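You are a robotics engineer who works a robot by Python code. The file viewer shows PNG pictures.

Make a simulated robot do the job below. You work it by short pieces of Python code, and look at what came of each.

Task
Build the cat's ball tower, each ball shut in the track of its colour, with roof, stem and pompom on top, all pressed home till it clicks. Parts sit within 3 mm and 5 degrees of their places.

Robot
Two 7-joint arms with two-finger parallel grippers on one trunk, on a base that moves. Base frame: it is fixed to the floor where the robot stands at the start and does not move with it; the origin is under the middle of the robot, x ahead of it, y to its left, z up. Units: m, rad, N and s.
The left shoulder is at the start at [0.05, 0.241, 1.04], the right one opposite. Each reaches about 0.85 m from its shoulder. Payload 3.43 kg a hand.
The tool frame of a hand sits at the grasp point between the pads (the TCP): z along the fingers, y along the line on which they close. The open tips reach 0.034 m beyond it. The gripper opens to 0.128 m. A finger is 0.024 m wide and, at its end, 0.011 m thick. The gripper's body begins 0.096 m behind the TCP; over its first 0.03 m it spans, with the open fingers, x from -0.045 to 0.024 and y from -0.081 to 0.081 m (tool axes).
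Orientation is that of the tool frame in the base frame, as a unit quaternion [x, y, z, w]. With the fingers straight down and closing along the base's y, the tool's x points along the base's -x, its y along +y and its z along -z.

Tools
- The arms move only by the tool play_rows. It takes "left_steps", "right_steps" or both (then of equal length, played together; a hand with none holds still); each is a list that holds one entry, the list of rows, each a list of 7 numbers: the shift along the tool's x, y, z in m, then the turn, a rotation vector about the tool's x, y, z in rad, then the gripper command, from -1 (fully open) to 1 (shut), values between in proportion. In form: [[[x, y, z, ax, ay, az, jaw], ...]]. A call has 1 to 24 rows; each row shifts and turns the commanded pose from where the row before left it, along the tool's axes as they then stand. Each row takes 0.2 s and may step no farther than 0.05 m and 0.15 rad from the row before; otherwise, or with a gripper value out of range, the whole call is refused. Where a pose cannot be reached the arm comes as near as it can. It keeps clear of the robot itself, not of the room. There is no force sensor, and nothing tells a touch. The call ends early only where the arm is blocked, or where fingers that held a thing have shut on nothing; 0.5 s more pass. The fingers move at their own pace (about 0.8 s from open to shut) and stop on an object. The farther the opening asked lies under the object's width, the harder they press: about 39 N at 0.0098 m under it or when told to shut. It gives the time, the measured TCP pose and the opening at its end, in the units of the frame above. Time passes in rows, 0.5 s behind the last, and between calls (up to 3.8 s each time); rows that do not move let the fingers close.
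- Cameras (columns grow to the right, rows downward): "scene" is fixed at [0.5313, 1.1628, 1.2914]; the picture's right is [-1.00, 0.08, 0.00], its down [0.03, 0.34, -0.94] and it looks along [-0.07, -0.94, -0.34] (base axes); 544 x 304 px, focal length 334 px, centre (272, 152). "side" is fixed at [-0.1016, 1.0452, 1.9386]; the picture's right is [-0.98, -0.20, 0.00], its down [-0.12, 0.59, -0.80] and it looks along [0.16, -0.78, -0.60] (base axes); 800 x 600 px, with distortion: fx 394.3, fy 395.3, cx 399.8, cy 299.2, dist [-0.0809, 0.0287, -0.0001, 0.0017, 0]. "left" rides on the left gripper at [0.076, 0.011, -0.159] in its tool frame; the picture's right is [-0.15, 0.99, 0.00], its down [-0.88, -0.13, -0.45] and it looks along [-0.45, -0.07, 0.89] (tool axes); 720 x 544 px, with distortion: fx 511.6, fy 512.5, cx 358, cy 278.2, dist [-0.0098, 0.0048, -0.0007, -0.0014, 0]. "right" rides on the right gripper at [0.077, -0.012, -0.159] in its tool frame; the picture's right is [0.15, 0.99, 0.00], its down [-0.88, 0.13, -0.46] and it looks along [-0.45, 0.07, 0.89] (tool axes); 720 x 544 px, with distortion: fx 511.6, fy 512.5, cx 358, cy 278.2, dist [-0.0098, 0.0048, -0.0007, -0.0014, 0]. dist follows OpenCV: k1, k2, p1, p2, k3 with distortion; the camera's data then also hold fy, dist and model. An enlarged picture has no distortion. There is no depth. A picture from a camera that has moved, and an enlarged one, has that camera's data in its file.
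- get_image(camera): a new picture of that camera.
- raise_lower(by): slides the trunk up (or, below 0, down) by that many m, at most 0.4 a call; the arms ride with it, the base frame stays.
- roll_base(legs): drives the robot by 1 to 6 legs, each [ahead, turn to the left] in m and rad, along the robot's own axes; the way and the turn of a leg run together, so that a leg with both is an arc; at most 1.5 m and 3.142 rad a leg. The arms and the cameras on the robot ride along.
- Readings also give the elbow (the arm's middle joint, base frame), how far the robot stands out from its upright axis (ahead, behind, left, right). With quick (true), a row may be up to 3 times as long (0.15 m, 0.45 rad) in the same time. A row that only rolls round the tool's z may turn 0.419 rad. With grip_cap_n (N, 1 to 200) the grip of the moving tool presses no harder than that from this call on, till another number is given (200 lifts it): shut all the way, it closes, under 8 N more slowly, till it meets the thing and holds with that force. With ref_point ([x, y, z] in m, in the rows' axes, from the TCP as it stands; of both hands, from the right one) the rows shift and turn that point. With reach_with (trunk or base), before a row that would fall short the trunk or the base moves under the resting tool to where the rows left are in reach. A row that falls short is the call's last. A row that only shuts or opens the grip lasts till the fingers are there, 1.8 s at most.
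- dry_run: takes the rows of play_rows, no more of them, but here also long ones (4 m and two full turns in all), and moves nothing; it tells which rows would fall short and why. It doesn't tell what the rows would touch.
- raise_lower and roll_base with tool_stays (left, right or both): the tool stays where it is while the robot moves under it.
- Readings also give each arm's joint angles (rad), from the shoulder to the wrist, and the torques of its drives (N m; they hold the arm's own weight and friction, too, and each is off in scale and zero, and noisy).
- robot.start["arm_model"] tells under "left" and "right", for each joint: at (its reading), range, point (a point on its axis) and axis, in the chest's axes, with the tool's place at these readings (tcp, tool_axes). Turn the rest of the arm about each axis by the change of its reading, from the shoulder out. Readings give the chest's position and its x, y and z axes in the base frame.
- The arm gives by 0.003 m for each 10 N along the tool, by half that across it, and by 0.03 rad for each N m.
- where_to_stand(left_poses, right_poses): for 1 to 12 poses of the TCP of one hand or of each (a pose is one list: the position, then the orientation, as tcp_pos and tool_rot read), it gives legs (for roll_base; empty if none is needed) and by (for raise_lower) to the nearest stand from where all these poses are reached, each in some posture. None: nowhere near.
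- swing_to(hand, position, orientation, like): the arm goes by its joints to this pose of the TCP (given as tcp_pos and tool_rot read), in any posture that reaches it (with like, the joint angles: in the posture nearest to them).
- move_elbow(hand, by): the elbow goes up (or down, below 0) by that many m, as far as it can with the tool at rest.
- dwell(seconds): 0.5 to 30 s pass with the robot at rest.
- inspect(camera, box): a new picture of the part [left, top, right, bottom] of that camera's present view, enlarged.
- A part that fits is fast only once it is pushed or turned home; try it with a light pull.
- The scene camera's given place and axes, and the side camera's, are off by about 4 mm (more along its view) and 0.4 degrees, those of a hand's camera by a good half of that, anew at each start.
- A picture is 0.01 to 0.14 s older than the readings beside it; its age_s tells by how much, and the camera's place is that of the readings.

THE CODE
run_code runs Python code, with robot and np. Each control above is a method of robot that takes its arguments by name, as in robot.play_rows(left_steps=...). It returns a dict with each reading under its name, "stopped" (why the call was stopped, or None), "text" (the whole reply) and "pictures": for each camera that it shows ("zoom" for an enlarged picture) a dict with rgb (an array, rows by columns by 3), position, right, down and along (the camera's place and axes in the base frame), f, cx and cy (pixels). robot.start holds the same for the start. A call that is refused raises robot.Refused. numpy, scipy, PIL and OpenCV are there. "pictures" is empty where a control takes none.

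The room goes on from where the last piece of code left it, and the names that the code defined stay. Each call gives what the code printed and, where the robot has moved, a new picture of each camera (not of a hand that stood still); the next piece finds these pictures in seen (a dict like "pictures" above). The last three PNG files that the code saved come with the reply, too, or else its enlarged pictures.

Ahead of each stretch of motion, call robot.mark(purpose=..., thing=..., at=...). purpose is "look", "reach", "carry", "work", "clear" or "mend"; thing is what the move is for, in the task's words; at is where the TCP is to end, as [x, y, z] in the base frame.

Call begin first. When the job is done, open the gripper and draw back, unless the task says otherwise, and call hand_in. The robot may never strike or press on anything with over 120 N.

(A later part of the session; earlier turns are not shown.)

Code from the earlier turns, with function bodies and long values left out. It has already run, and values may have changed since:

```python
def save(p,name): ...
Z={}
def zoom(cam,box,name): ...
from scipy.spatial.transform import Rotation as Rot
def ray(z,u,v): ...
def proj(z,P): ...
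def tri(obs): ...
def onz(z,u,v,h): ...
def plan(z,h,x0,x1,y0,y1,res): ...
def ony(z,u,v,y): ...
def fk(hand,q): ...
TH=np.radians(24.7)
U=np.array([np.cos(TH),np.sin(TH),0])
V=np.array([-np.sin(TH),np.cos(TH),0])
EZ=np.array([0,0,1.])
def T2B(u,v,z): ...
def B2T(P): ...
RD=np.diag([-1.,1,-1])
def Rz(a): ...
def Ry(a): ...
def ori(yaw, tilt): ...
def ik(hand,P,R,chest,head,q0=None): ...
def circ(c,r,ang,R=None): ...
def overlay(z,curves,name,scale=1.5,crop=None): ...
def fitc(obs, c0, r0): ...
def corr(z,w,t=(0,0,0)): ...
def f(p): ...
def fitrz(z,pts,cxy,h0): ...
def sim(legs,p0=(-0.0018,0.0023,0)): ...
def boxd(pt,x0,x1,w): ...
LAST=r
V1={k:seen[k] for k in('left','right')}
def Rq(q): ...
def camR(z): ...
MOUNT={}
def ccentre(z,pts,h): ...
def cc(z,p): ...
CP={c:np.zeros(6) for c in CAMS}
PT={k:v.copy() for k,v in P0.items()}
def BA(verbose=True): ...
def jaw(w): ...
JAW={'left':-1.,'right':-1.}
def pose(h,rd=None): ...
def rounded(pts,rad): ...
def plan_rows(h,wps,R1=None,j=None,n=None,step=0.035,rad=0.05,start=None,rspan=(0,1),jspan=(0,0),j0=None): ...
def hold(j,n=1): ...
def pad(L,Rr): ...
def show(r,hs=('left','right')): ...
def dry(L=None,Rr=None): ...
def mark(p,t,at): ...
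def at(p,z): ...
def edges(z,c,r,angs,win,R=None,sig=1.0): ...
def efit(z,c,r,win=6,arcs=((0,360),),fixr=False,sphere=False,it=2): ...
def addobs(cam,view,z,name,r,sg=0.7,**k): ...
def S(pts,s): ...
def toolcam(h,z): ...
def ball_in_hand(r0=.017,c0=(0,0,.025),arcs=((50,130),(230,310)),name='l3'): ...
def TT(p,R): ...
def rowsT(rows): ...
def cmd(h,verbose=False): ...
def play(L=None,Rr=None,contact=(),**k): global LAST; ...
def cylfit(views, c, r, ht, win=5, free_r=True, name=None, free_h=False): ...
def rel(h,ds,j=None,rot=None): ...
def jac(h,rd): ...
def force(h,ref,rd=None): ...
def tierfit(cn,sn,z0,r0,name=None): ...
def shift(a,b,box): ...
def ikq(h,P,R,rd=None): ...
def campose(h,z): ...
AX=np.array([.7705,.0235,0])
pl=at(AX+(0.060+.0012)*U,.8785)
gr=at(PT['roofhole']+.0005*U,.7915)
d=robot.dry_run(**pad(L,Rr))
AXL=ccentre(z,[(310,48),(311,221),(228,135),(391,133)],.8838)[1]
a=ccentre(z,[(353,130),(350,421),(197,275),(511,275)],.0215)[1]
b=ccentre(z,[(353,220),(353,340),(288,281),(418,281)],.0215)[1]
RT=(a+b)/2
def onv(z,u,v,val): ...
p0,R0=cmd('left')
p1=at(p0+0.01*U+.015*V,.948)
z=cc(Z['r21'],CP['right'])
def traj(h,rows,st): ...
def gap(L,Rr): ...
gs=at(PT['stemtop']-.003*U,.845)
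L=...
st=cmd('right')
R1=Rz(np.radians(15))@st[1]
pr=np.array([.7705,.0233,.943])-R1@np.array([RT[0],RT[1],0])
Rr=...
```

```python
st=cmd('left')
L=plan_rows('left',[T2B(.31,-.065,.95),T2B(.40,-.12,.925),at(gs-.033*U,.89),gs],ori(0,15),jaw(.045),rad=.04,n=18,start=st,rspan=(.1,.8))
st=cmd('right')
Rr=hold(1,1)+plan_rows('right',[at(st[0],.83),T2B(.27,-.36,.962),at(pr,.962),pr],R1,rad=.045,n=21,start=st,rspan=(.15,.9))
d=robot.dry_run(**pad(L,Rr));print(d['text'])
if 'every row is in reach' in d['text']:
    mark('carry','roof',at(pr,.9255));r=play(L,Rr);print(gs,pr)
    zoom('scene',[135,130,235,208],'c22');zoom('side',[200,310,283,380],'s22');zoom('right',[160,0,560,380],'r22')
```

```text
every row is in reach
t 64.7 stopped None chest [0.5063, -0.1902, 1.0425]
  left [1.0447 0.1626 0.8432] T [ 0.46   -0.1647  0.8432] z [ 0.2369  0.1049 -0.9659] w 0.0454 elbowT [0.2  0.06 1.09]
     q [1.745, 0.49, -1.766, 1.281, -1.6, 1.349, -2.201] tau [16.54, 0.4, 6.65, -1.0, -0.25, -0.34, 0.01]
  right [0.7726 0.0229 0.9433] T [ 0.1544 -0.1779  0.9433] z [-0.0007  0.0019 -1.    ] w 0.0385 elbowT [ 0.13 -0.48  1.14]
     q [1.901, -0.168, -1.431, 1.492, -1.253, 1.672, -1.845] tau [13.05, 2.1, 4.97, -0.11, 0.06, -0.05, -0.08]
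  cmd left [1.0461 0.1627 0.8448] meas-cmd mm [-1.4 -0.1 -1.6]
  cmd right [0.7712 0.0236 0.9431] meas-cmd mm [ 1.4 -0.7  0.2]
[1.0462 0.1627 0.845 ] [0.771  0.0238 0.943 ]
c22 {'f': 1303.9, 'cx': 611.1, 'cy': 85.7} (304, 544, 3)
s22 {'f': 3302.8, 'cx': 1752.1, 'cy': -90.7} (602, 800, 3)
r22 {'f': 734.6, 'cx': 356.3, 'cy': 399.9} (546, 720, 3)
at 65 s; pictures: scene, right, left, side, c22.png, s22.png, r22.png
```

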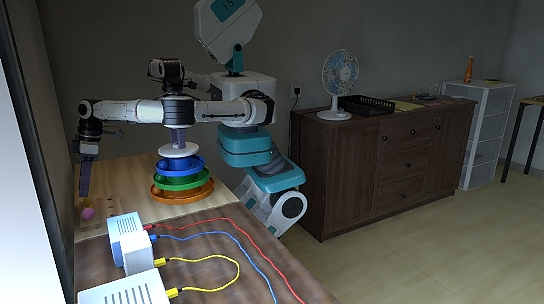

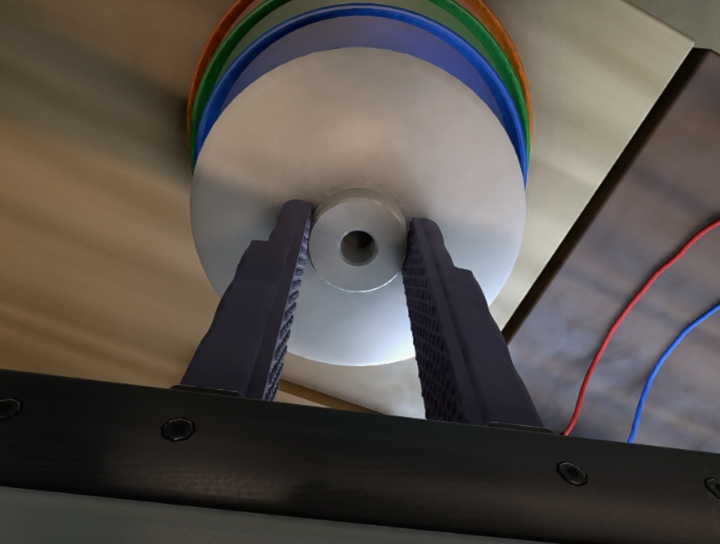

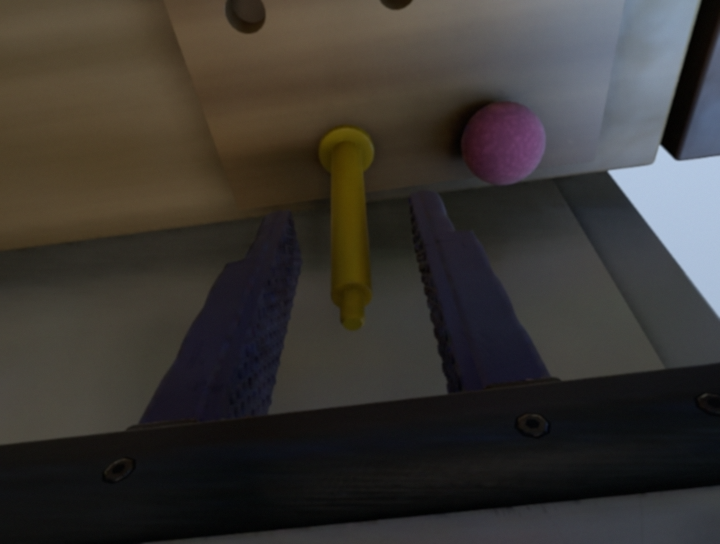

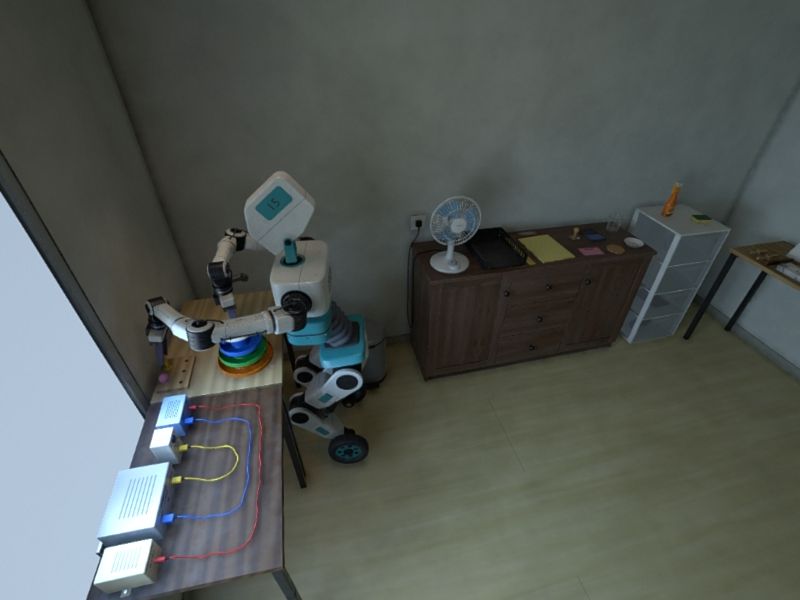

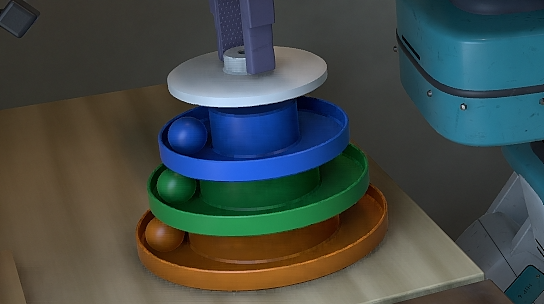

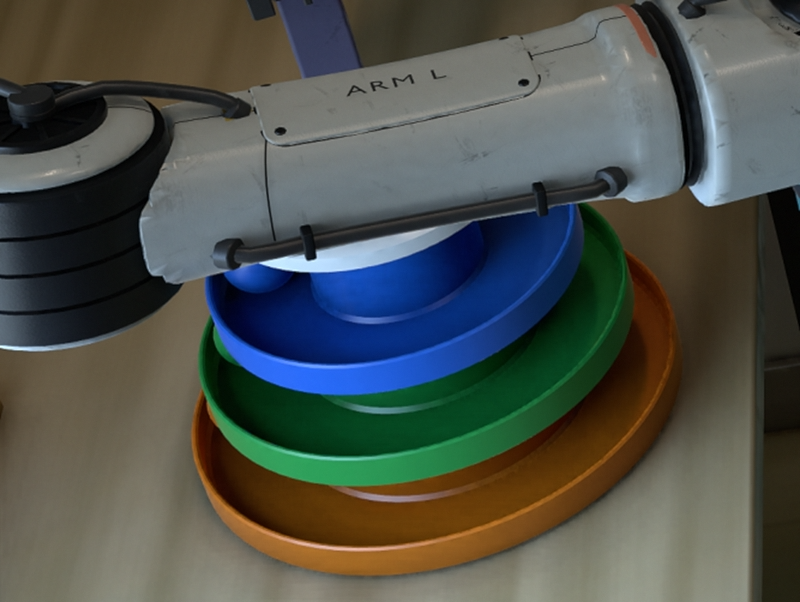

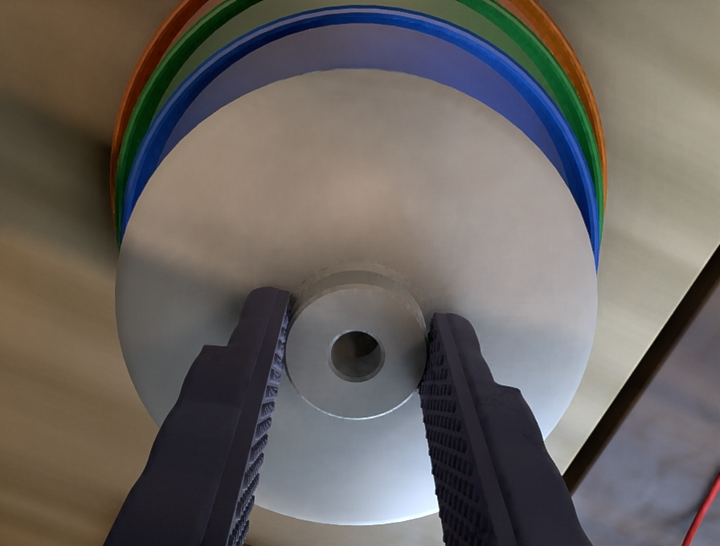

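```python
z=cc(Z['r22'],CP['right']);Es=[]
cr,rr,E,m=efit(z,[.7712,.0232,.9025],.070,win=5,arcs=((90,350),(15,62)));print('roof',cr,rr,m);Es.append(E)
cb,rb,E,m=efit(z,[.7708,.0238,.8475],.084,win=4,arcs=((140,300),));print('blue',cb,rb,m);Es.append(E)
overlay(z,Es,'r22.png',1.6)
print('hole',ccentre(z,[(356,329),(356,382),(327,356),(385,356)],.9218)[1])
zl=zoom('left',[280,85,560,340],'l22');z=cc(zl,CP['left'])
E=addobs('left','l22',zl,'pom',.018,sphere=True,win=8)
an=np.arange(0,6.28,.3)
overlay(z,[E,circ(at(PT['stemtop'],.761),.0125,an),circ(at(PT['stemtop'],.857),.0065,an),circ(PT['stemtop'],.004,an)],'l22.png',1.6)
```

```text
roof [0.7718 0.0238 0.9025] 0.070754050230445 0.28832821861895375
blue [0.7706 0.0237 0.8475] 0.08316668793277737 0.3849997974475947
hole [0.7715 0.0235 0.0079]
l22 {'f': 1095.2, 'cx': 226.3, 'cy': 413.8} (546, 720, 3)
left l22 pom d mm [-1.3 -0.1 -0.6] r 0.0181 res 0.25 120
at 65 s; pictures: r22.png, l22.png
```

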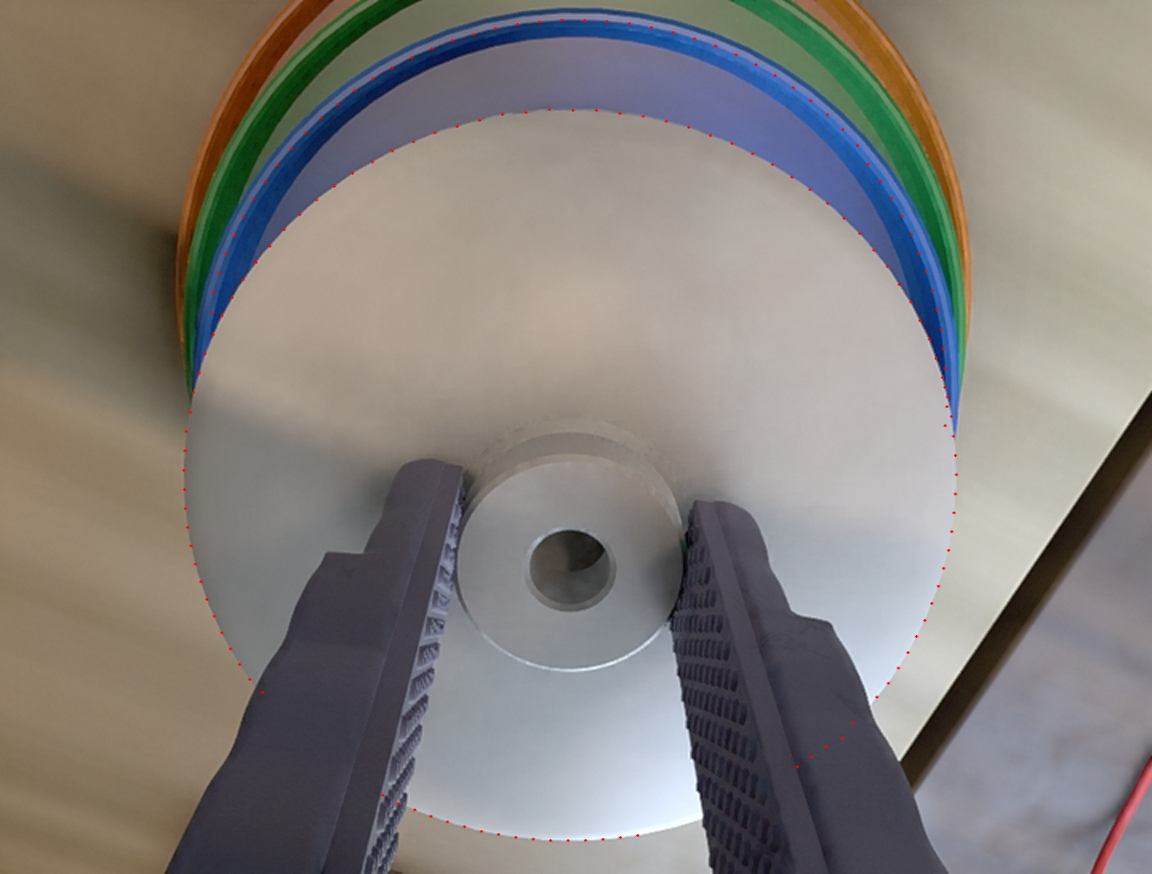

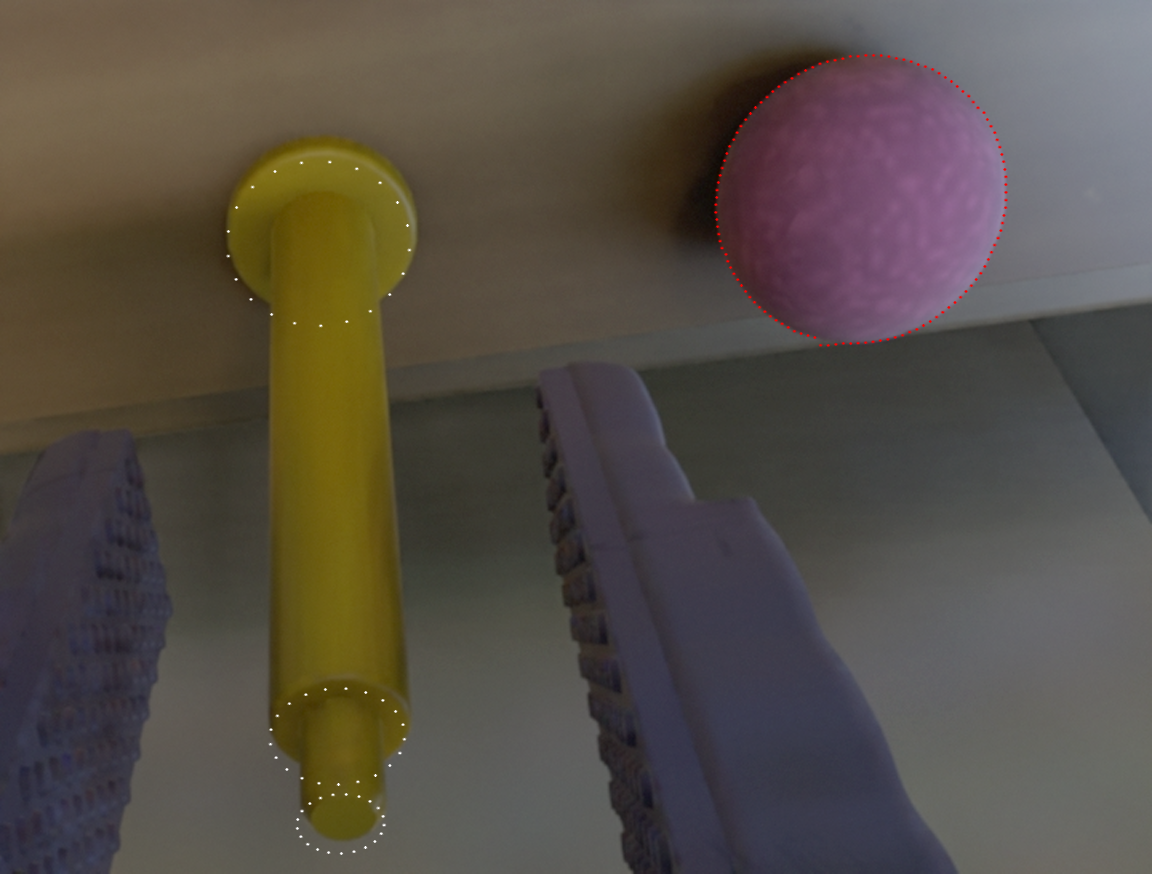

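```python
REF=LAST;L22=LAST
mark('carry','roof',at(AX,.928))
r=play(L=hold(1,4),Rr=rel('right',[(-.0009,0,-.004),(0,0,-.004),(0,0,-.004),(0,0,-.003)]),contact=('right',));F=force('right',REF);print('F',F)
zoom('scene',[135,130,235,208],'c23');print('orange',shift('c22','c23',(150,250,370,288)))
if F[2]>-7 and pose('right')[0][2]<.9305:
    mark('work','roof',at(AX,.925))
    r=play(Rr=rel('right',[(0,0,-.003)]*4),contact=('right',));print('F',force('right',REF))
    zoom('scene',[135,130,235,208],'c24');print('roof',shift('c23','c24',(165,85,330,128)));zoom('right',[160,0,560,380],'r24');print('in hand',shift('r22','r24',(310,300,400,420)))
```

```text
t 66.2 stopped None chest [0.5053, -0.1918, 1.0412]
  left [1.0444 0.1639 0.8441] T [ 0.4602 -0.1634  0.8441] z [ 0.2363  0.1071 -0.9658] w 0.0126 elbowT [0.2  0.06 1.09]
     q [1.763, 0.489, -1.794, 1.281, -1.58, 1.333, -2.204] tau [16.21, 0.08, 6.7, -1.26, -0.36, -0.26, 0.06]
  right [0.7706 0.0244 0.9297] T [ 0.1532 -0.1757  0.9297] z [-0.0032  0.0031 -1.    ] w 0.0385 elbowT [ 0.13 -0.48  1.14]
     q [1.892, -0.166, -1.468, 1.51, -1.257, 1.632, -1.841] tau [13.22, 2.0, 4.94, -0.46, -0.16, -0.01, -0.06]
  cmd left [1.0458 0.1629 0.8448] meas-cmd mm [-1.4  1.  -0.7]
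  cmd right [0.7703 0.0236 0.9281] meas-cmd mm [0.3 0.8 1.6]
F [ 0.5  0.8 -0. ]
c23 {'f': 1303.9, 'cx': 611.1, 'cy': 85.7} (304, 544, 3)
orange (array([-0., -0.]), 1.0)
t 67.4 stopped None chest [0.5056, -0.1911, 1.0412]
  right [0.7697 0.0238 0.9245] T [ 0.1521 -0.1759  0.9245] z [-0.0007  0.0019 -1.    ] w 0.0385 elbowT [ 0.13 -0.48  1.14]
     q [1.885, -0.168, -1.475, 1.511, -1.264, 1.628, -1.84] tau [8.12, -0.03, 0.86, 1.07, -0.11, -0.48, 0.0]
  cmd right [0.7703 0.0236 0.9161] meas-cmd mm [-0.6  0.2  8.4]
F [ -0.6   2.4 -16.4]
c24 {'f': 1303.9, 'cx': 611.1, 'cy': 85.7} (304, 544, 3)
roof (array([0.8, 3.5]), 0.99)
r24 {'f': 734.6, 'cx': 356.3, 'cy': 399.9} (546, 720, 3)
in hand (array([0.1, 0.1]), 1.0)
at 67 s; pictures: scene, right, left, side, c23.png, c24.png, r24.png
```

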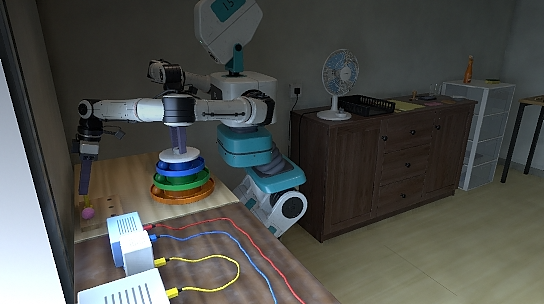

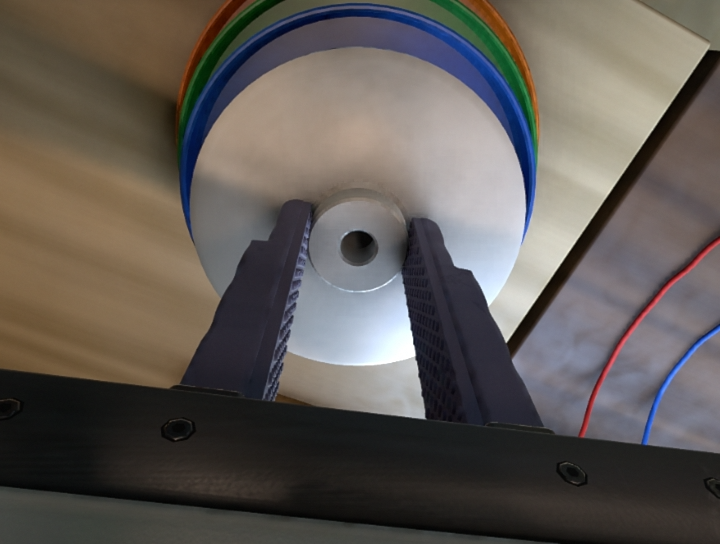

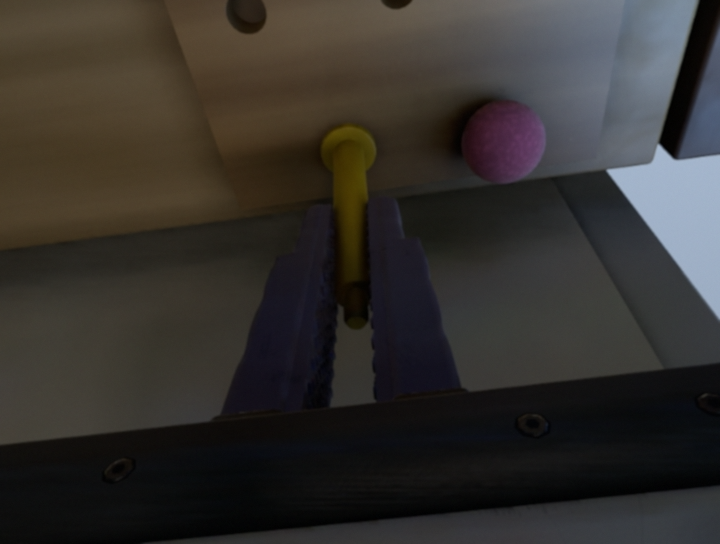

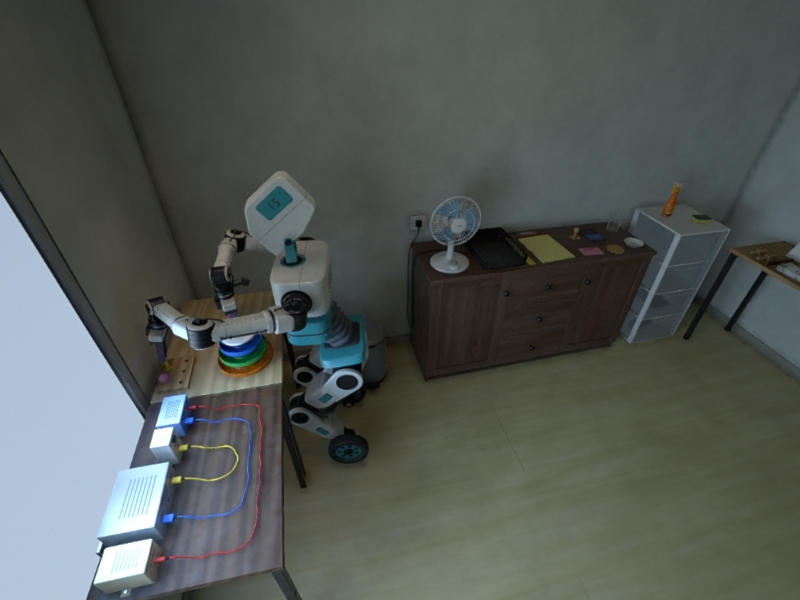

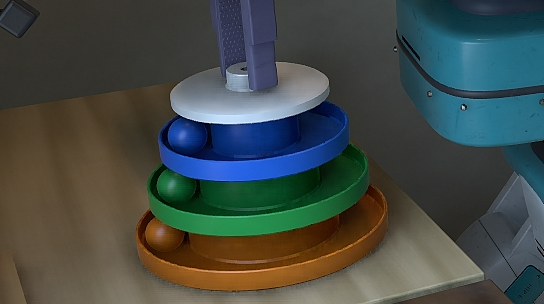

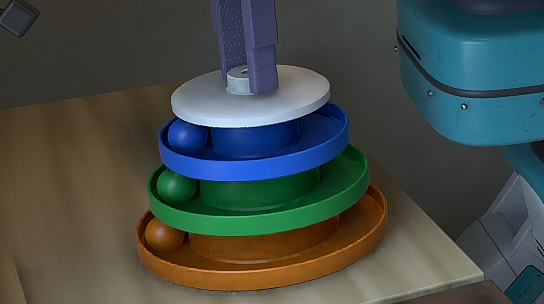

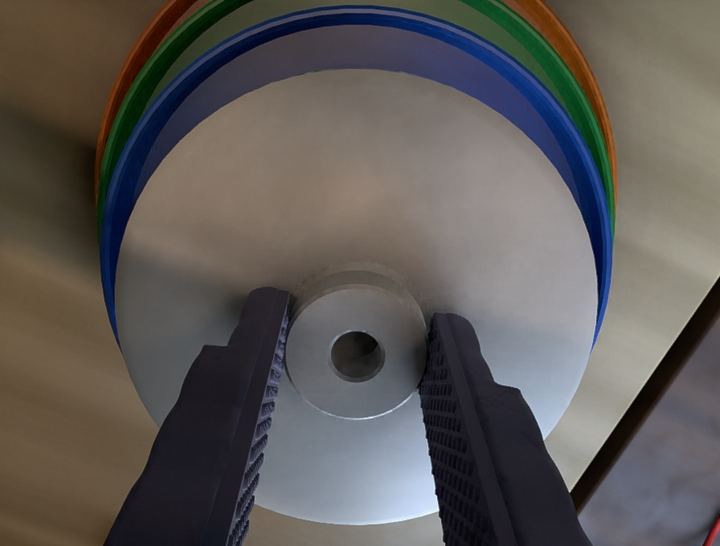

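```python
mark('work','roof',at(AX,.929))
r=play(Rr=rel('right',[(0,0,.006),(0,0,.005),(0,0,.003)]),contact=('right',));print('F',force('right',REF))
zoom('scene',[135,130,235,208],'c25');print('roof',shift('c24','c25',(165,85,330,128)),'orange',shift('c24','c25',(150,250,370,288)))
```

```text
t 68.3 stopped None chest [0.5062, -0.1915, 1.0418]
  right [0.7722 0.024  0.9279] T [ 0.1545 -0.1767  0.9279] z [-0.0032  0.0031 -1.    ] w 0.0385 elbowT [ 0.13 -0.47  1.14]
     q [1.89, -0.166, -1.468, 1.51, -1.257, 1.634, -1.841] tau [15.71, 2.46, 6.33, -0.62, 0.03, -0.05, -0.05]
  cmd right [0.7703 0.0236 0.9301] meas-cmd mm [ 1.9  0.4 -2.2]
F [ 0.1 -0.2  6.6]
c25 {'f': 1303.9, 'cx': 611.1, 'cy': 85.7} (304, 544, 3)
roof (array([-0.8, -3. ]), 1.0) orange (array([ 0.6, -2.7]), 0.95)
at 68 s; pictures: scene, right, side, c25.png
```

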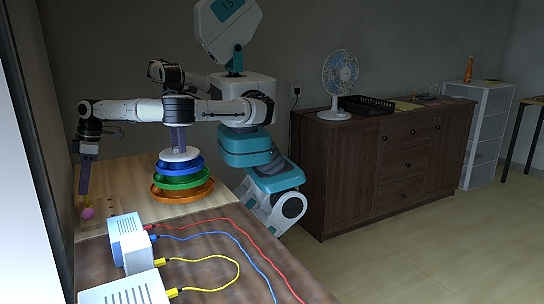

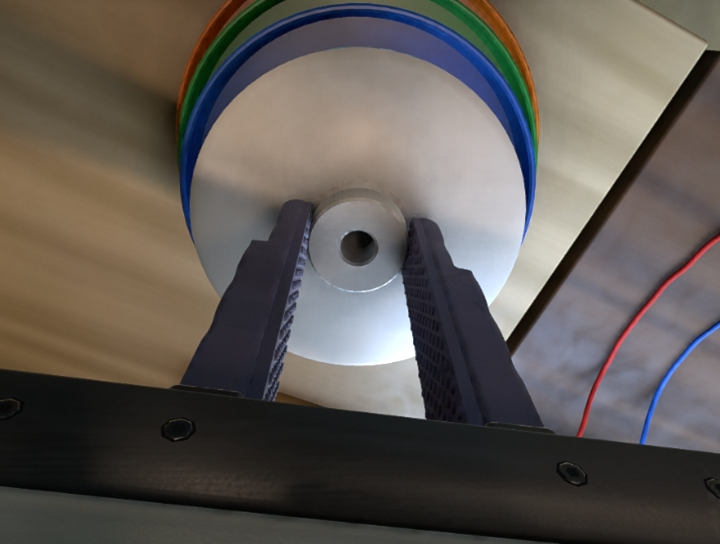

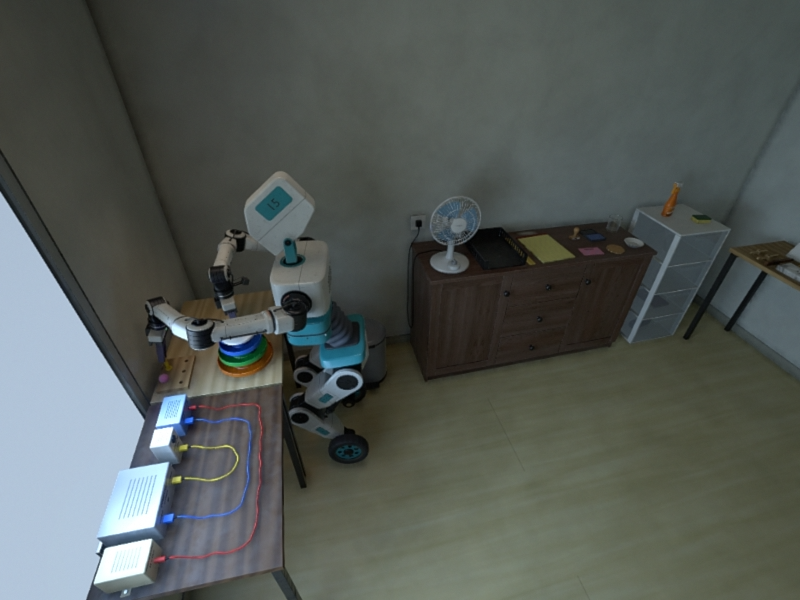

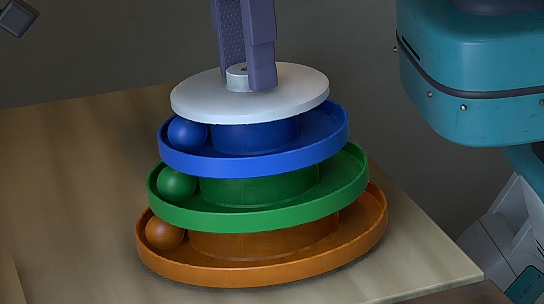

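```python
def camat(h,p,R):
    z=dict(V1[h]);Rc=R@MOUNT[h][0];z.update(position=p+R@MOUNT[h][1],right=Rc[:,0],down=Rc[:,1],along=Rc[:,2]);return z
for u,v,zz,y,t in [(.15,-.35,1.03,80,45),(.17,-.36,1.03,90,45),(.13,-.35,1.03,70,45),(.16,-.35,1.02,85,50),(.16,-.35,1.05,85,40)]:
    p,R=T2B(u,v,zz),ori(y,t);ikq('right',p,R);print(proj(camat('right',p,R),[at(AX,h) for h in(.904,1.0,1.03,1.05)]).round(0).tolist())
for y in(0,-15,-25):
    for zz in(.99,1.03,1.08): ikq('left',at(AX,zz),ori(y,15))
```

```text
right [ 1.09  0.24 -0.27  2.19 -1.48  2.01 -3.  ] 0.0098 elbow [ 0.104 -0.614  0.92 ]
[[389.0, 188.0], [378.0, 312.0], [373.0, 355.0], [371.0, 386.0]]
right [ 1.15  0.24 -0.29  2.13 -1.39  2.01 -3.  ] 0.0447 elbow [ 0.111 -0.614  0.936]
[[374.0, 193.0], [361.0, 314.0], [357.0, 356.0], [354.0, 386.0]]
right [ 1.17  0.49 -0.41  2.32 -1.44  1.76 -2.85] 0.0 elbow [ 0.081 -0.68   0.951]
[[403.0, 189.0], [393.0, 314.0], [389.0, 357.0], [387.0, 387.0]]
right [ 1.04  0.19 -0.22  2.21 -1.48  2.01 -3.  ] 0.0322 elbow [ 0.101 -0.6    0.904]
[[385.0, 175.0], [371.0, 304.0], [367.0, 347.0], [363.0, 377.0]]
right [ 1.25  0.26 -0.37  2.07 -1.4   2.01 -3.  ] 0.02 elbow [ 0.119 -0.619  0.965]
[[381.0, 189.0], [370.0, 306.0], [366.0, 348.0], [364.0, 377.0]]
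left [ 2.29  0.68 -1.58  2.26 -1.12  1.6  -1.43] 0.0 elbow [0.119 0.123 1.208]
left [ 2.36  0.67 -1.54  2.17 -1.03  1.66 -1.49] 0.0 elbow [0.108 0.122 1.223]
left [ 2.43  0.65 -1.51  2.03 -0.95  1.76 -1.56] 0.0 elbow [0.096 0.116 1.24 ]
left [ 2.23  0.74 -1.52  2.29 -1.13  1.58 -1.7 ] 0.0 elbow [0.121 0.138 1.191]
left [ 2.3   0.73 -1.48  2.19 -1.05  1.65 -1.75] 0.0 elbow [0.112 0.135 1.206]
left [ 2.37  0.69 -1.44  2.05 -0.97  1.75 -1.81] 0.0 elbow [0.102 0.128 1.224]
left [ 2.2   0.78 -1.49  2.29 -1.14  1.57 -1.89] 0.0 elbow [0.121 0.147 1.18 ]
left [ 2.26  0.76 -1.44  2.2  -1.05  1.65 -1.93] 0.0 elbow [0.114 0.143 1.195]
left [ 2.33  0.72 -1.4   2.05 -0.97  1.74 -1.98] 0.0 elbow [0.106 0.135 1.213]
at 68 s; pictures: none, as the robot has not moved
```

```python
def lean(y,a): return Rz(TH+np.radians(y))@Rot.from_rotvec([np.radians(a),0,0]).as_matrix()@RD
for u,v,zz,y,a in [(.20,-.37,1.04,0,45),(.22,-.37,1.04,10,45),(.22,-.37,1.03,5,50),(.23,-.37,1.05,10,42)]:
    p,R=T2B(u,v,zz),lean(y,a);ikq('right',p,R);print(proj(camat('right',p,R),[at(AX,h) for h in(.74,.904,1.0,1.03,1.05)]).round(0).tolist())
```

```text
right [ 1.6   0.78 -1.05  1.85 -0.98  1.4  -2.08] 0.0 elbow [ 0.04  -0.743  1.058]
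[[284.0, 41.0], [425.0, 74.0], [547.0, 103.0], [594.0, 115.0], [629.0, 123.0]]
right [ 1.57  0.66 -1.03  1.65 -0.95  1.55 -2.29] 0.0 elbow [ 0.068 -0.717  1.052]
[[290.0, 59.0], [428.0, 96.0], [546.0, 127.0], [591.0, 139.0], [625.0, 148.0]]
right [ 1.5   0.74 -1.01  1.75 -0.95  1.42 -2.26] 0.0 elbow [ 0.05  -0.735  1.035]
[[261.0, 35.0], [413.0, 68.0], [539.0, 96.0], [587.0, 107.0], [622.0, 114.0]]
right [ 1.63  0.61 -1.05  1.58 -0.97  1.6  -2.29] 0.0 elbow [ 0.077 -0.706  1.067]
[[307.0, 49.0], [439.0, 82.0], [555.0, 111.0], [600.0, 123.0], [633.0, 131.0]]
at 68 s; pictures: none, as the robot has not moved
```

```python
p0,R0=cmd('right');pd=p0-0.0058*EZ;p1=T2B(.22,-.38,1.04)
Rr=rel('right',[(0,0,-.0033),(0,0,-.0025)])+hold(1,1)+hold(jaw(.06),1)+plan_rows('right',[at(p0,.98),p1],lean(10,45),-1,n=11,rad=.03,start=(pd,R0),j0=jaw(.06),rspan=(.15,1),jspan=(.3,.8))
d=robot.dry_run(**pad(None,Rr));print(d['text'])
if 'every row is in reach' in d['text']:
    mark('clear','roof',p1);r=play(Rr=Rr)
    zoom('scene',[155,130,205,165],'c26');zoom('right',[370,40,500,150],'r26');zoom('left',[280,100,420,345],'l26')
```

```text
every row is in reach
t 72.1 stopped None chest [0.506, -0.1917, 1.0419]
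  right [ 0.9157 -0.1346  1.0414] T [ 0.2186 -0.3808  1.0414] z [-0.4064  0.5841 -0.7026] w 0.128 elbowT [ 0.06 -0.72  1.05]
     q [1.567, 0.688, -1.028, 1.646, -0.929, 1.56, -2.321] tau [15.85, -0.73, 4.49, 0.75, 0.62, -0.57, -0.03]
  cmd right [ 0.9166 -0.1336  1.0401] meas-cmd mm [-0.9 -1.   1.3]
c26 {'f': 2905.7, 'cx': 1071.1, 'cy': 191.1} (304, 544, 3)
r26 {'f': 2535.4, 'cx': -23.4, 'cy': 1180.7} (546, 720, 3)
l26 {'f': 1142.3, 'cx': 377.6, 'cy': 397.3} (546, 720, 3)
at 72 s; pictures: scene, right, side, c26.png, r26.png, l26.png
```

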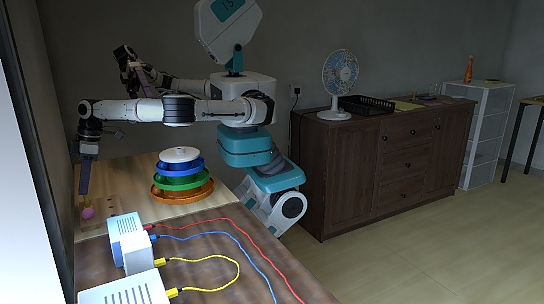

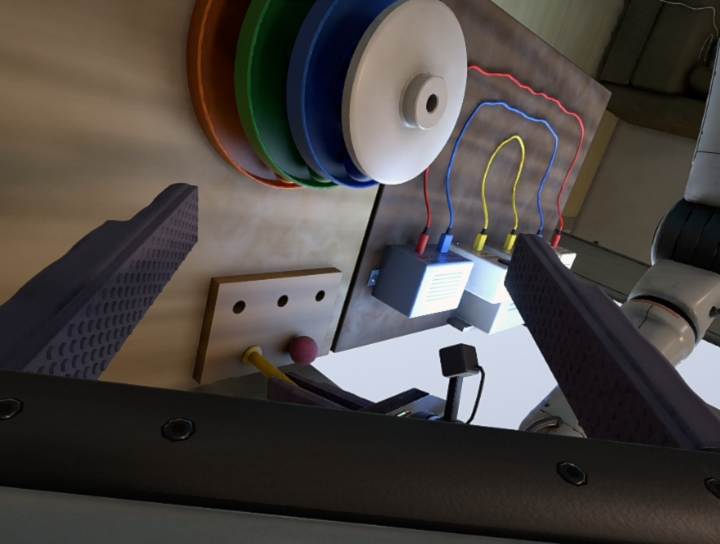

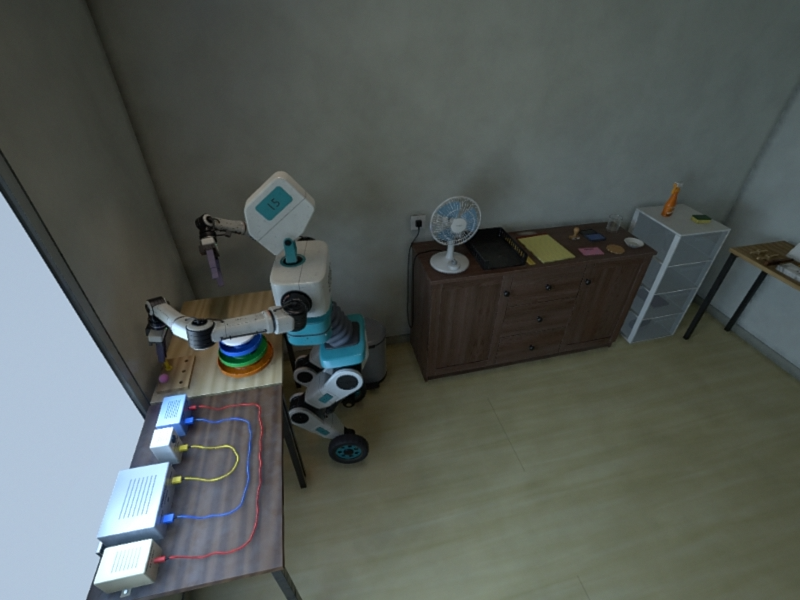

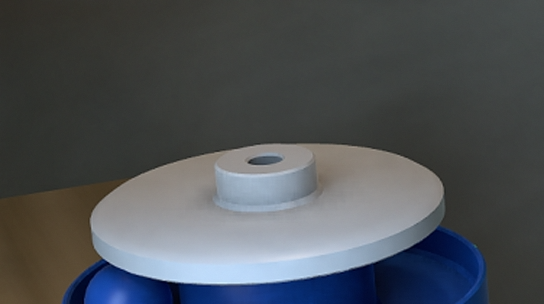

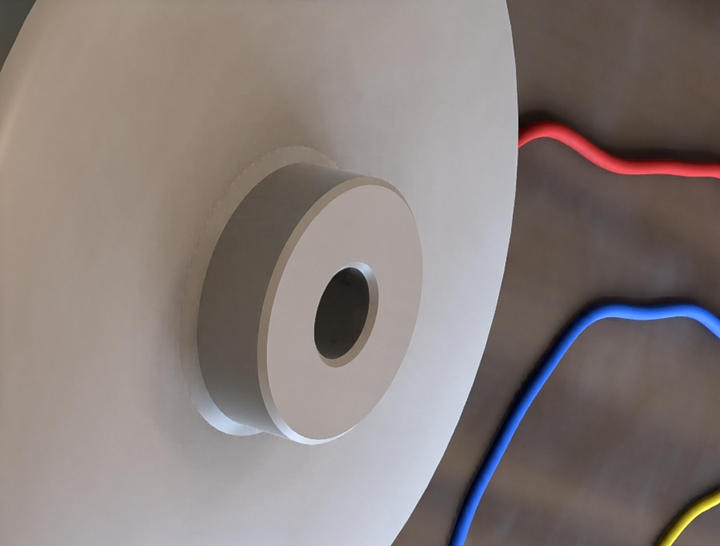

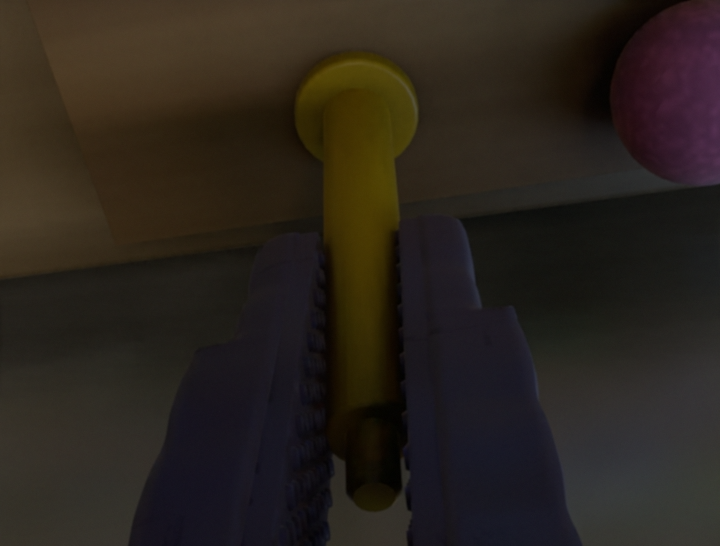

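```python
HOLE,e=tri([(cc(Z['r26'],CP['right']),346,314),(cc(Z['c26'],CP['scene']),265,159.5)]);print(HOLE,e)
st=cmd('left');off=at(PT['stemtop'],0)-at(pose('left')[0],0);print(off)
off=.0035*U
R1=Rz(np.radians(-15))@st[1];pl=at(HOLE,1.012)-Rz(np.radians(-15))@off
pa=st[0]+.024*EZ
L=rel('left',[(0,0,.005),(0,0,.008),(0,0,.011)])+plan_rows('left',[at(pa,.91),at(pl+.13*U,1.035),at(pl,1.035),pl],R1,rad=.05,n=17,start=(pa,st[1]),rspan=(.1,.9))
gap(L,hold(-1,1))
d=robot.dry_run(**pad(L,None));print(d['text'])
if 'every row is in reach' in d['text']:
    mark('carry','stem',at(pl,.99));r=play(L);print(pl)
    zoom('scene',[145,110,215,160],'c27');zoom('right',[385,45,555,175],'r27');zoom('left',[270,60,430,200],'l27')
```

```text
[0.7705 0.0258 0.9045] [0.0001, 0.0001]
[0.0046 0.0001 0.    ]
gap [0.227, 0.225, 0.222, 0.22, 0.214, 0.205, 0.195, 0.179, 0.161, 0.146, 0.133, 0.123, 0.116, 0.113, 0.115, 0.121, 0.13, 0.142, 0.151, 0.153]
[ 2.26  0.75 -1.48  2.25 -1.08  1.63 -1.72] [ 1.57  0.68 -1.03  1.65 -0.93  1.56 -2.31]
every row is in reach
t 76.6 stopped None chest [0.506, -0.1916, 1.0418]
  left [0.7666 0.0274 1.0118] T [ 0.1508 -0.1713  1.0118] z [ 0.2492  0.0419 -0.9675] w 0.0126 elbowT [0.12 0.14 1.19]
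     q [2.253, 0.749, -1.473, 2.238, -1.08, 1.641, -1.721] tau [8.71, -1.02, 5.03, -4.3, -0.31, -0.21, -0.02]
  cmd left [0.767  0.0256 1.0121] meas-cmd mm [-0.4  1.8 -0.3]
[0.7671 0.0252 1.012 ]
c27 {'f': 2034.0, 'cx': 831.4, 'cy': 255.4} (304, 544, 3)
r27 {'f': 2144.2, 'cx': -111.5, 'cy': 978.2} (546, 720, 3)
l27 {'f': 1995.9, 'cx': 390.5, 'cy': 850.6} (546, 720, 3)
at 77 s; pictures: scene, left, side, c27.png, r27.png, l27.png
```

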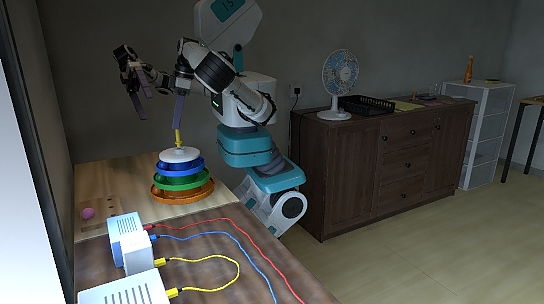

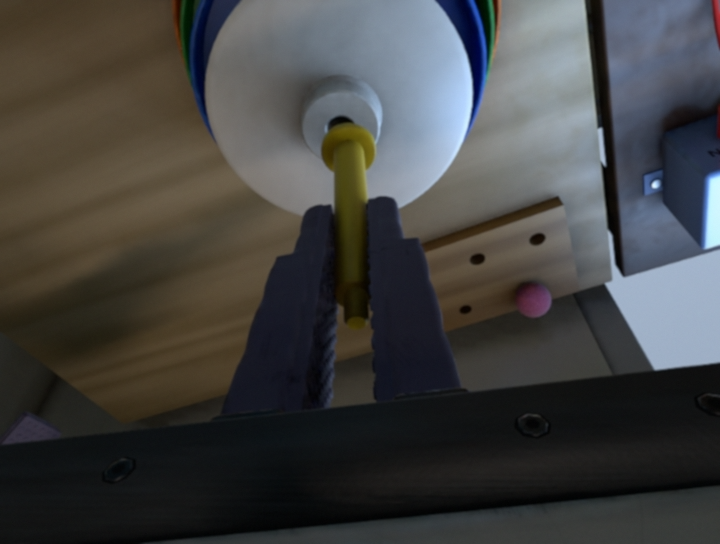

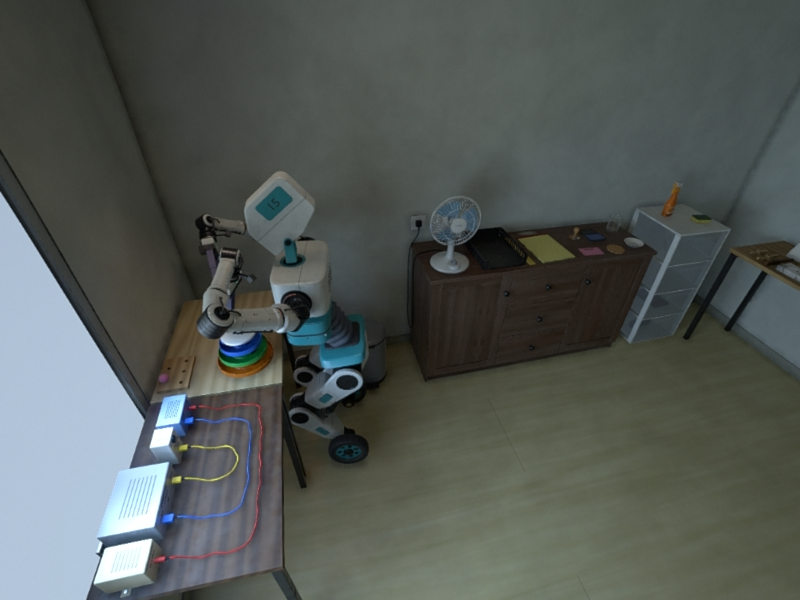

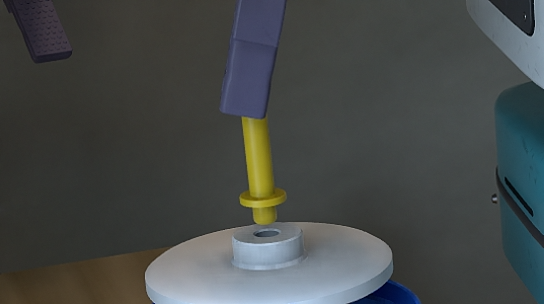

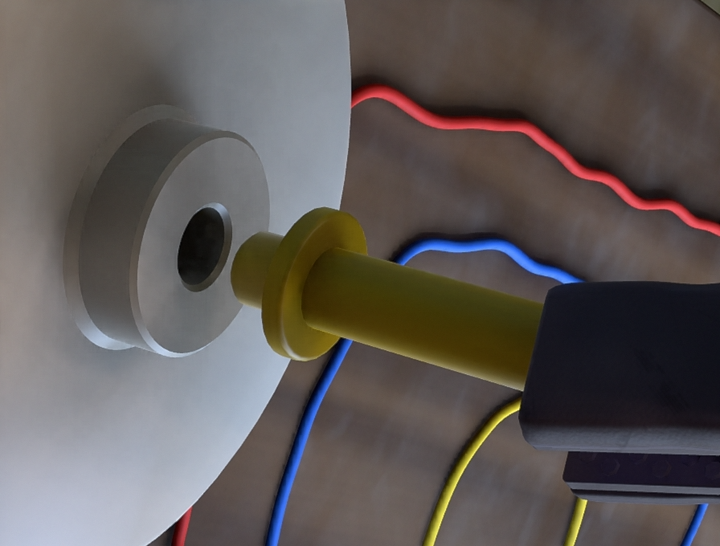

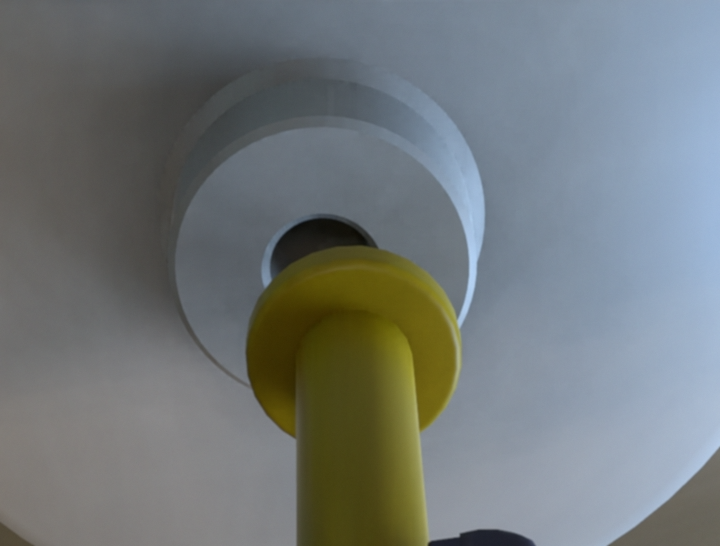

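```python
def az(z,u,v): o,d=ray(z,u,v);return np.arctan2(d[1],d[0])
def lat(z,ref,pairs,P):
    a0=np.mean([az(z,*p) for p in ref]);D=np.linalg.norm((P-z['position'])[:2]);n=np.array([-np.sin(a0),np.cos(a0)]);out=[]
    for pr_ in pairs:
        a=np.mean([az(z,*p) for p in pr_]);d=np.mean([ray(z,*p)[1] for p in pr_],0)
        out.append((z['position'][2]+D*d[2]/np.linalg.norm(d[:2]),(a-a0)*D,abs(az(z,*pr_[0])-az(z,*pr_[-1]))*D))
    print('n',n,'z, offset, width',np.round(out,4).tolist());return n,np.array(out)
zr,zl,zc=cc(Z['r27'],CP['right']),cc(Z['l27'],CP['left']),cc(Z['c27'],CP['scene'])
uv,x=ccentre(zl,[(177,262),(470,265),(325,127),(220,365),(210,175),(435,175)],.9045);print(uv,x)
A=[lat(zr,[(204.5,247)],[[(265,232),(243,303)],[(335,249),(312,328)],[(543,303),(520,390)]],HOLE),
lat(zl,[uv],[[(246,358),(462,352)],[(296,380),(414,365)],[(297,540),(427,535)]],HOLE),
lat(zc,[(267,233.5)],[[(253,216),(277,215)],[(249,190),(274,188)],[(242,122),(267,121)]],HOLE)]
lat(cc(seen['left'],CP['left']),[proj(cc(seen['left'],CP['left']),[*x[:2],.9045])[0]],[[(356,322)]],HOLE)
dS=np.linalg.lstsq(np.array([a[0] for a in A]),np.array([a[1][:2,1].mean() for a in A]),rcond=None);print(dS[0]*1000,dS[1])
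```

```text
[323.6762 272.2269] [0.7713 0.0241 0.019 ]
n [-0.8966 -0.4428] z, offset, width [[0.9154, -0.0011, 0.0125], [0.9308, -0.0013, 0.0136], [0.9726, -0.0011, 0.0139]]
n [-0.0371  0.9993] z, offset, width [[0.928, 0.0034, 0.0259], [0.9323, 0.0035, 0.014], [0.9677, 0.0034, 0.0137]]
n [0.9792 0.203 ] z, offset, width [[0.9154, 0.0001, 0.0134], [0.9316, 0.0005, 0.014], [0.9721, 0.0006, 0.0137]]
n [-0.0371  0.9993] z, offset, width [[1.0373, 0.0033, 0.0]]
[-0.3747  3.4282] [0.]
at 77 s; pictures: none, as the robot has not moved
```

```python
mark('carry','stem',cmd('left')[0]+(.0004,-.0034,-.005))
r=play(rel('left',[(.0003,-.0024,-.0025),(.0001,-.001,-.0025)]))
zoom('scene',[145,110,215,160],'c28');zoom('right',[385,45,555,175],'r28');zoom('left',[270,60,430,200],'l28')
```

```text
t 77.4 stopped None chest [0.506, -0.1916, 1.0418]
  left [0.7685 0.0235 1.0062] T [ 0.1509 -0.1756  1.0062] z [ 0.2529  0.0442 -0.9665] w 0.0126 elbowT [0.12 0.14 1.19]
     q [2.244, 0.735, -1.477, 2.246, -1.093, 1.628, -1.707] tau [8.13, -0.58, 4.77, -3.86, -0.35, -0.25, 0.01]
  cmd left [0.7676 0.0223 1.007 ] meas-cmd mm [ 0.9  1.2 -0.8]
c28 {'f': 2034.0, 'cx': 831.4, 'cy': 255.4} (304, 544, 3)
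r28 {'f': 2144.2, 'cx': -111.5, 'cy': 978.2} (546, 720, 3)
l28 {'f': 1995.9, 'cx': 390.5, 'cy': 850.6} (546, 720, 3)
at 77 s; pictures: scene, left, side, c28.png, r28.png, l28.png
```

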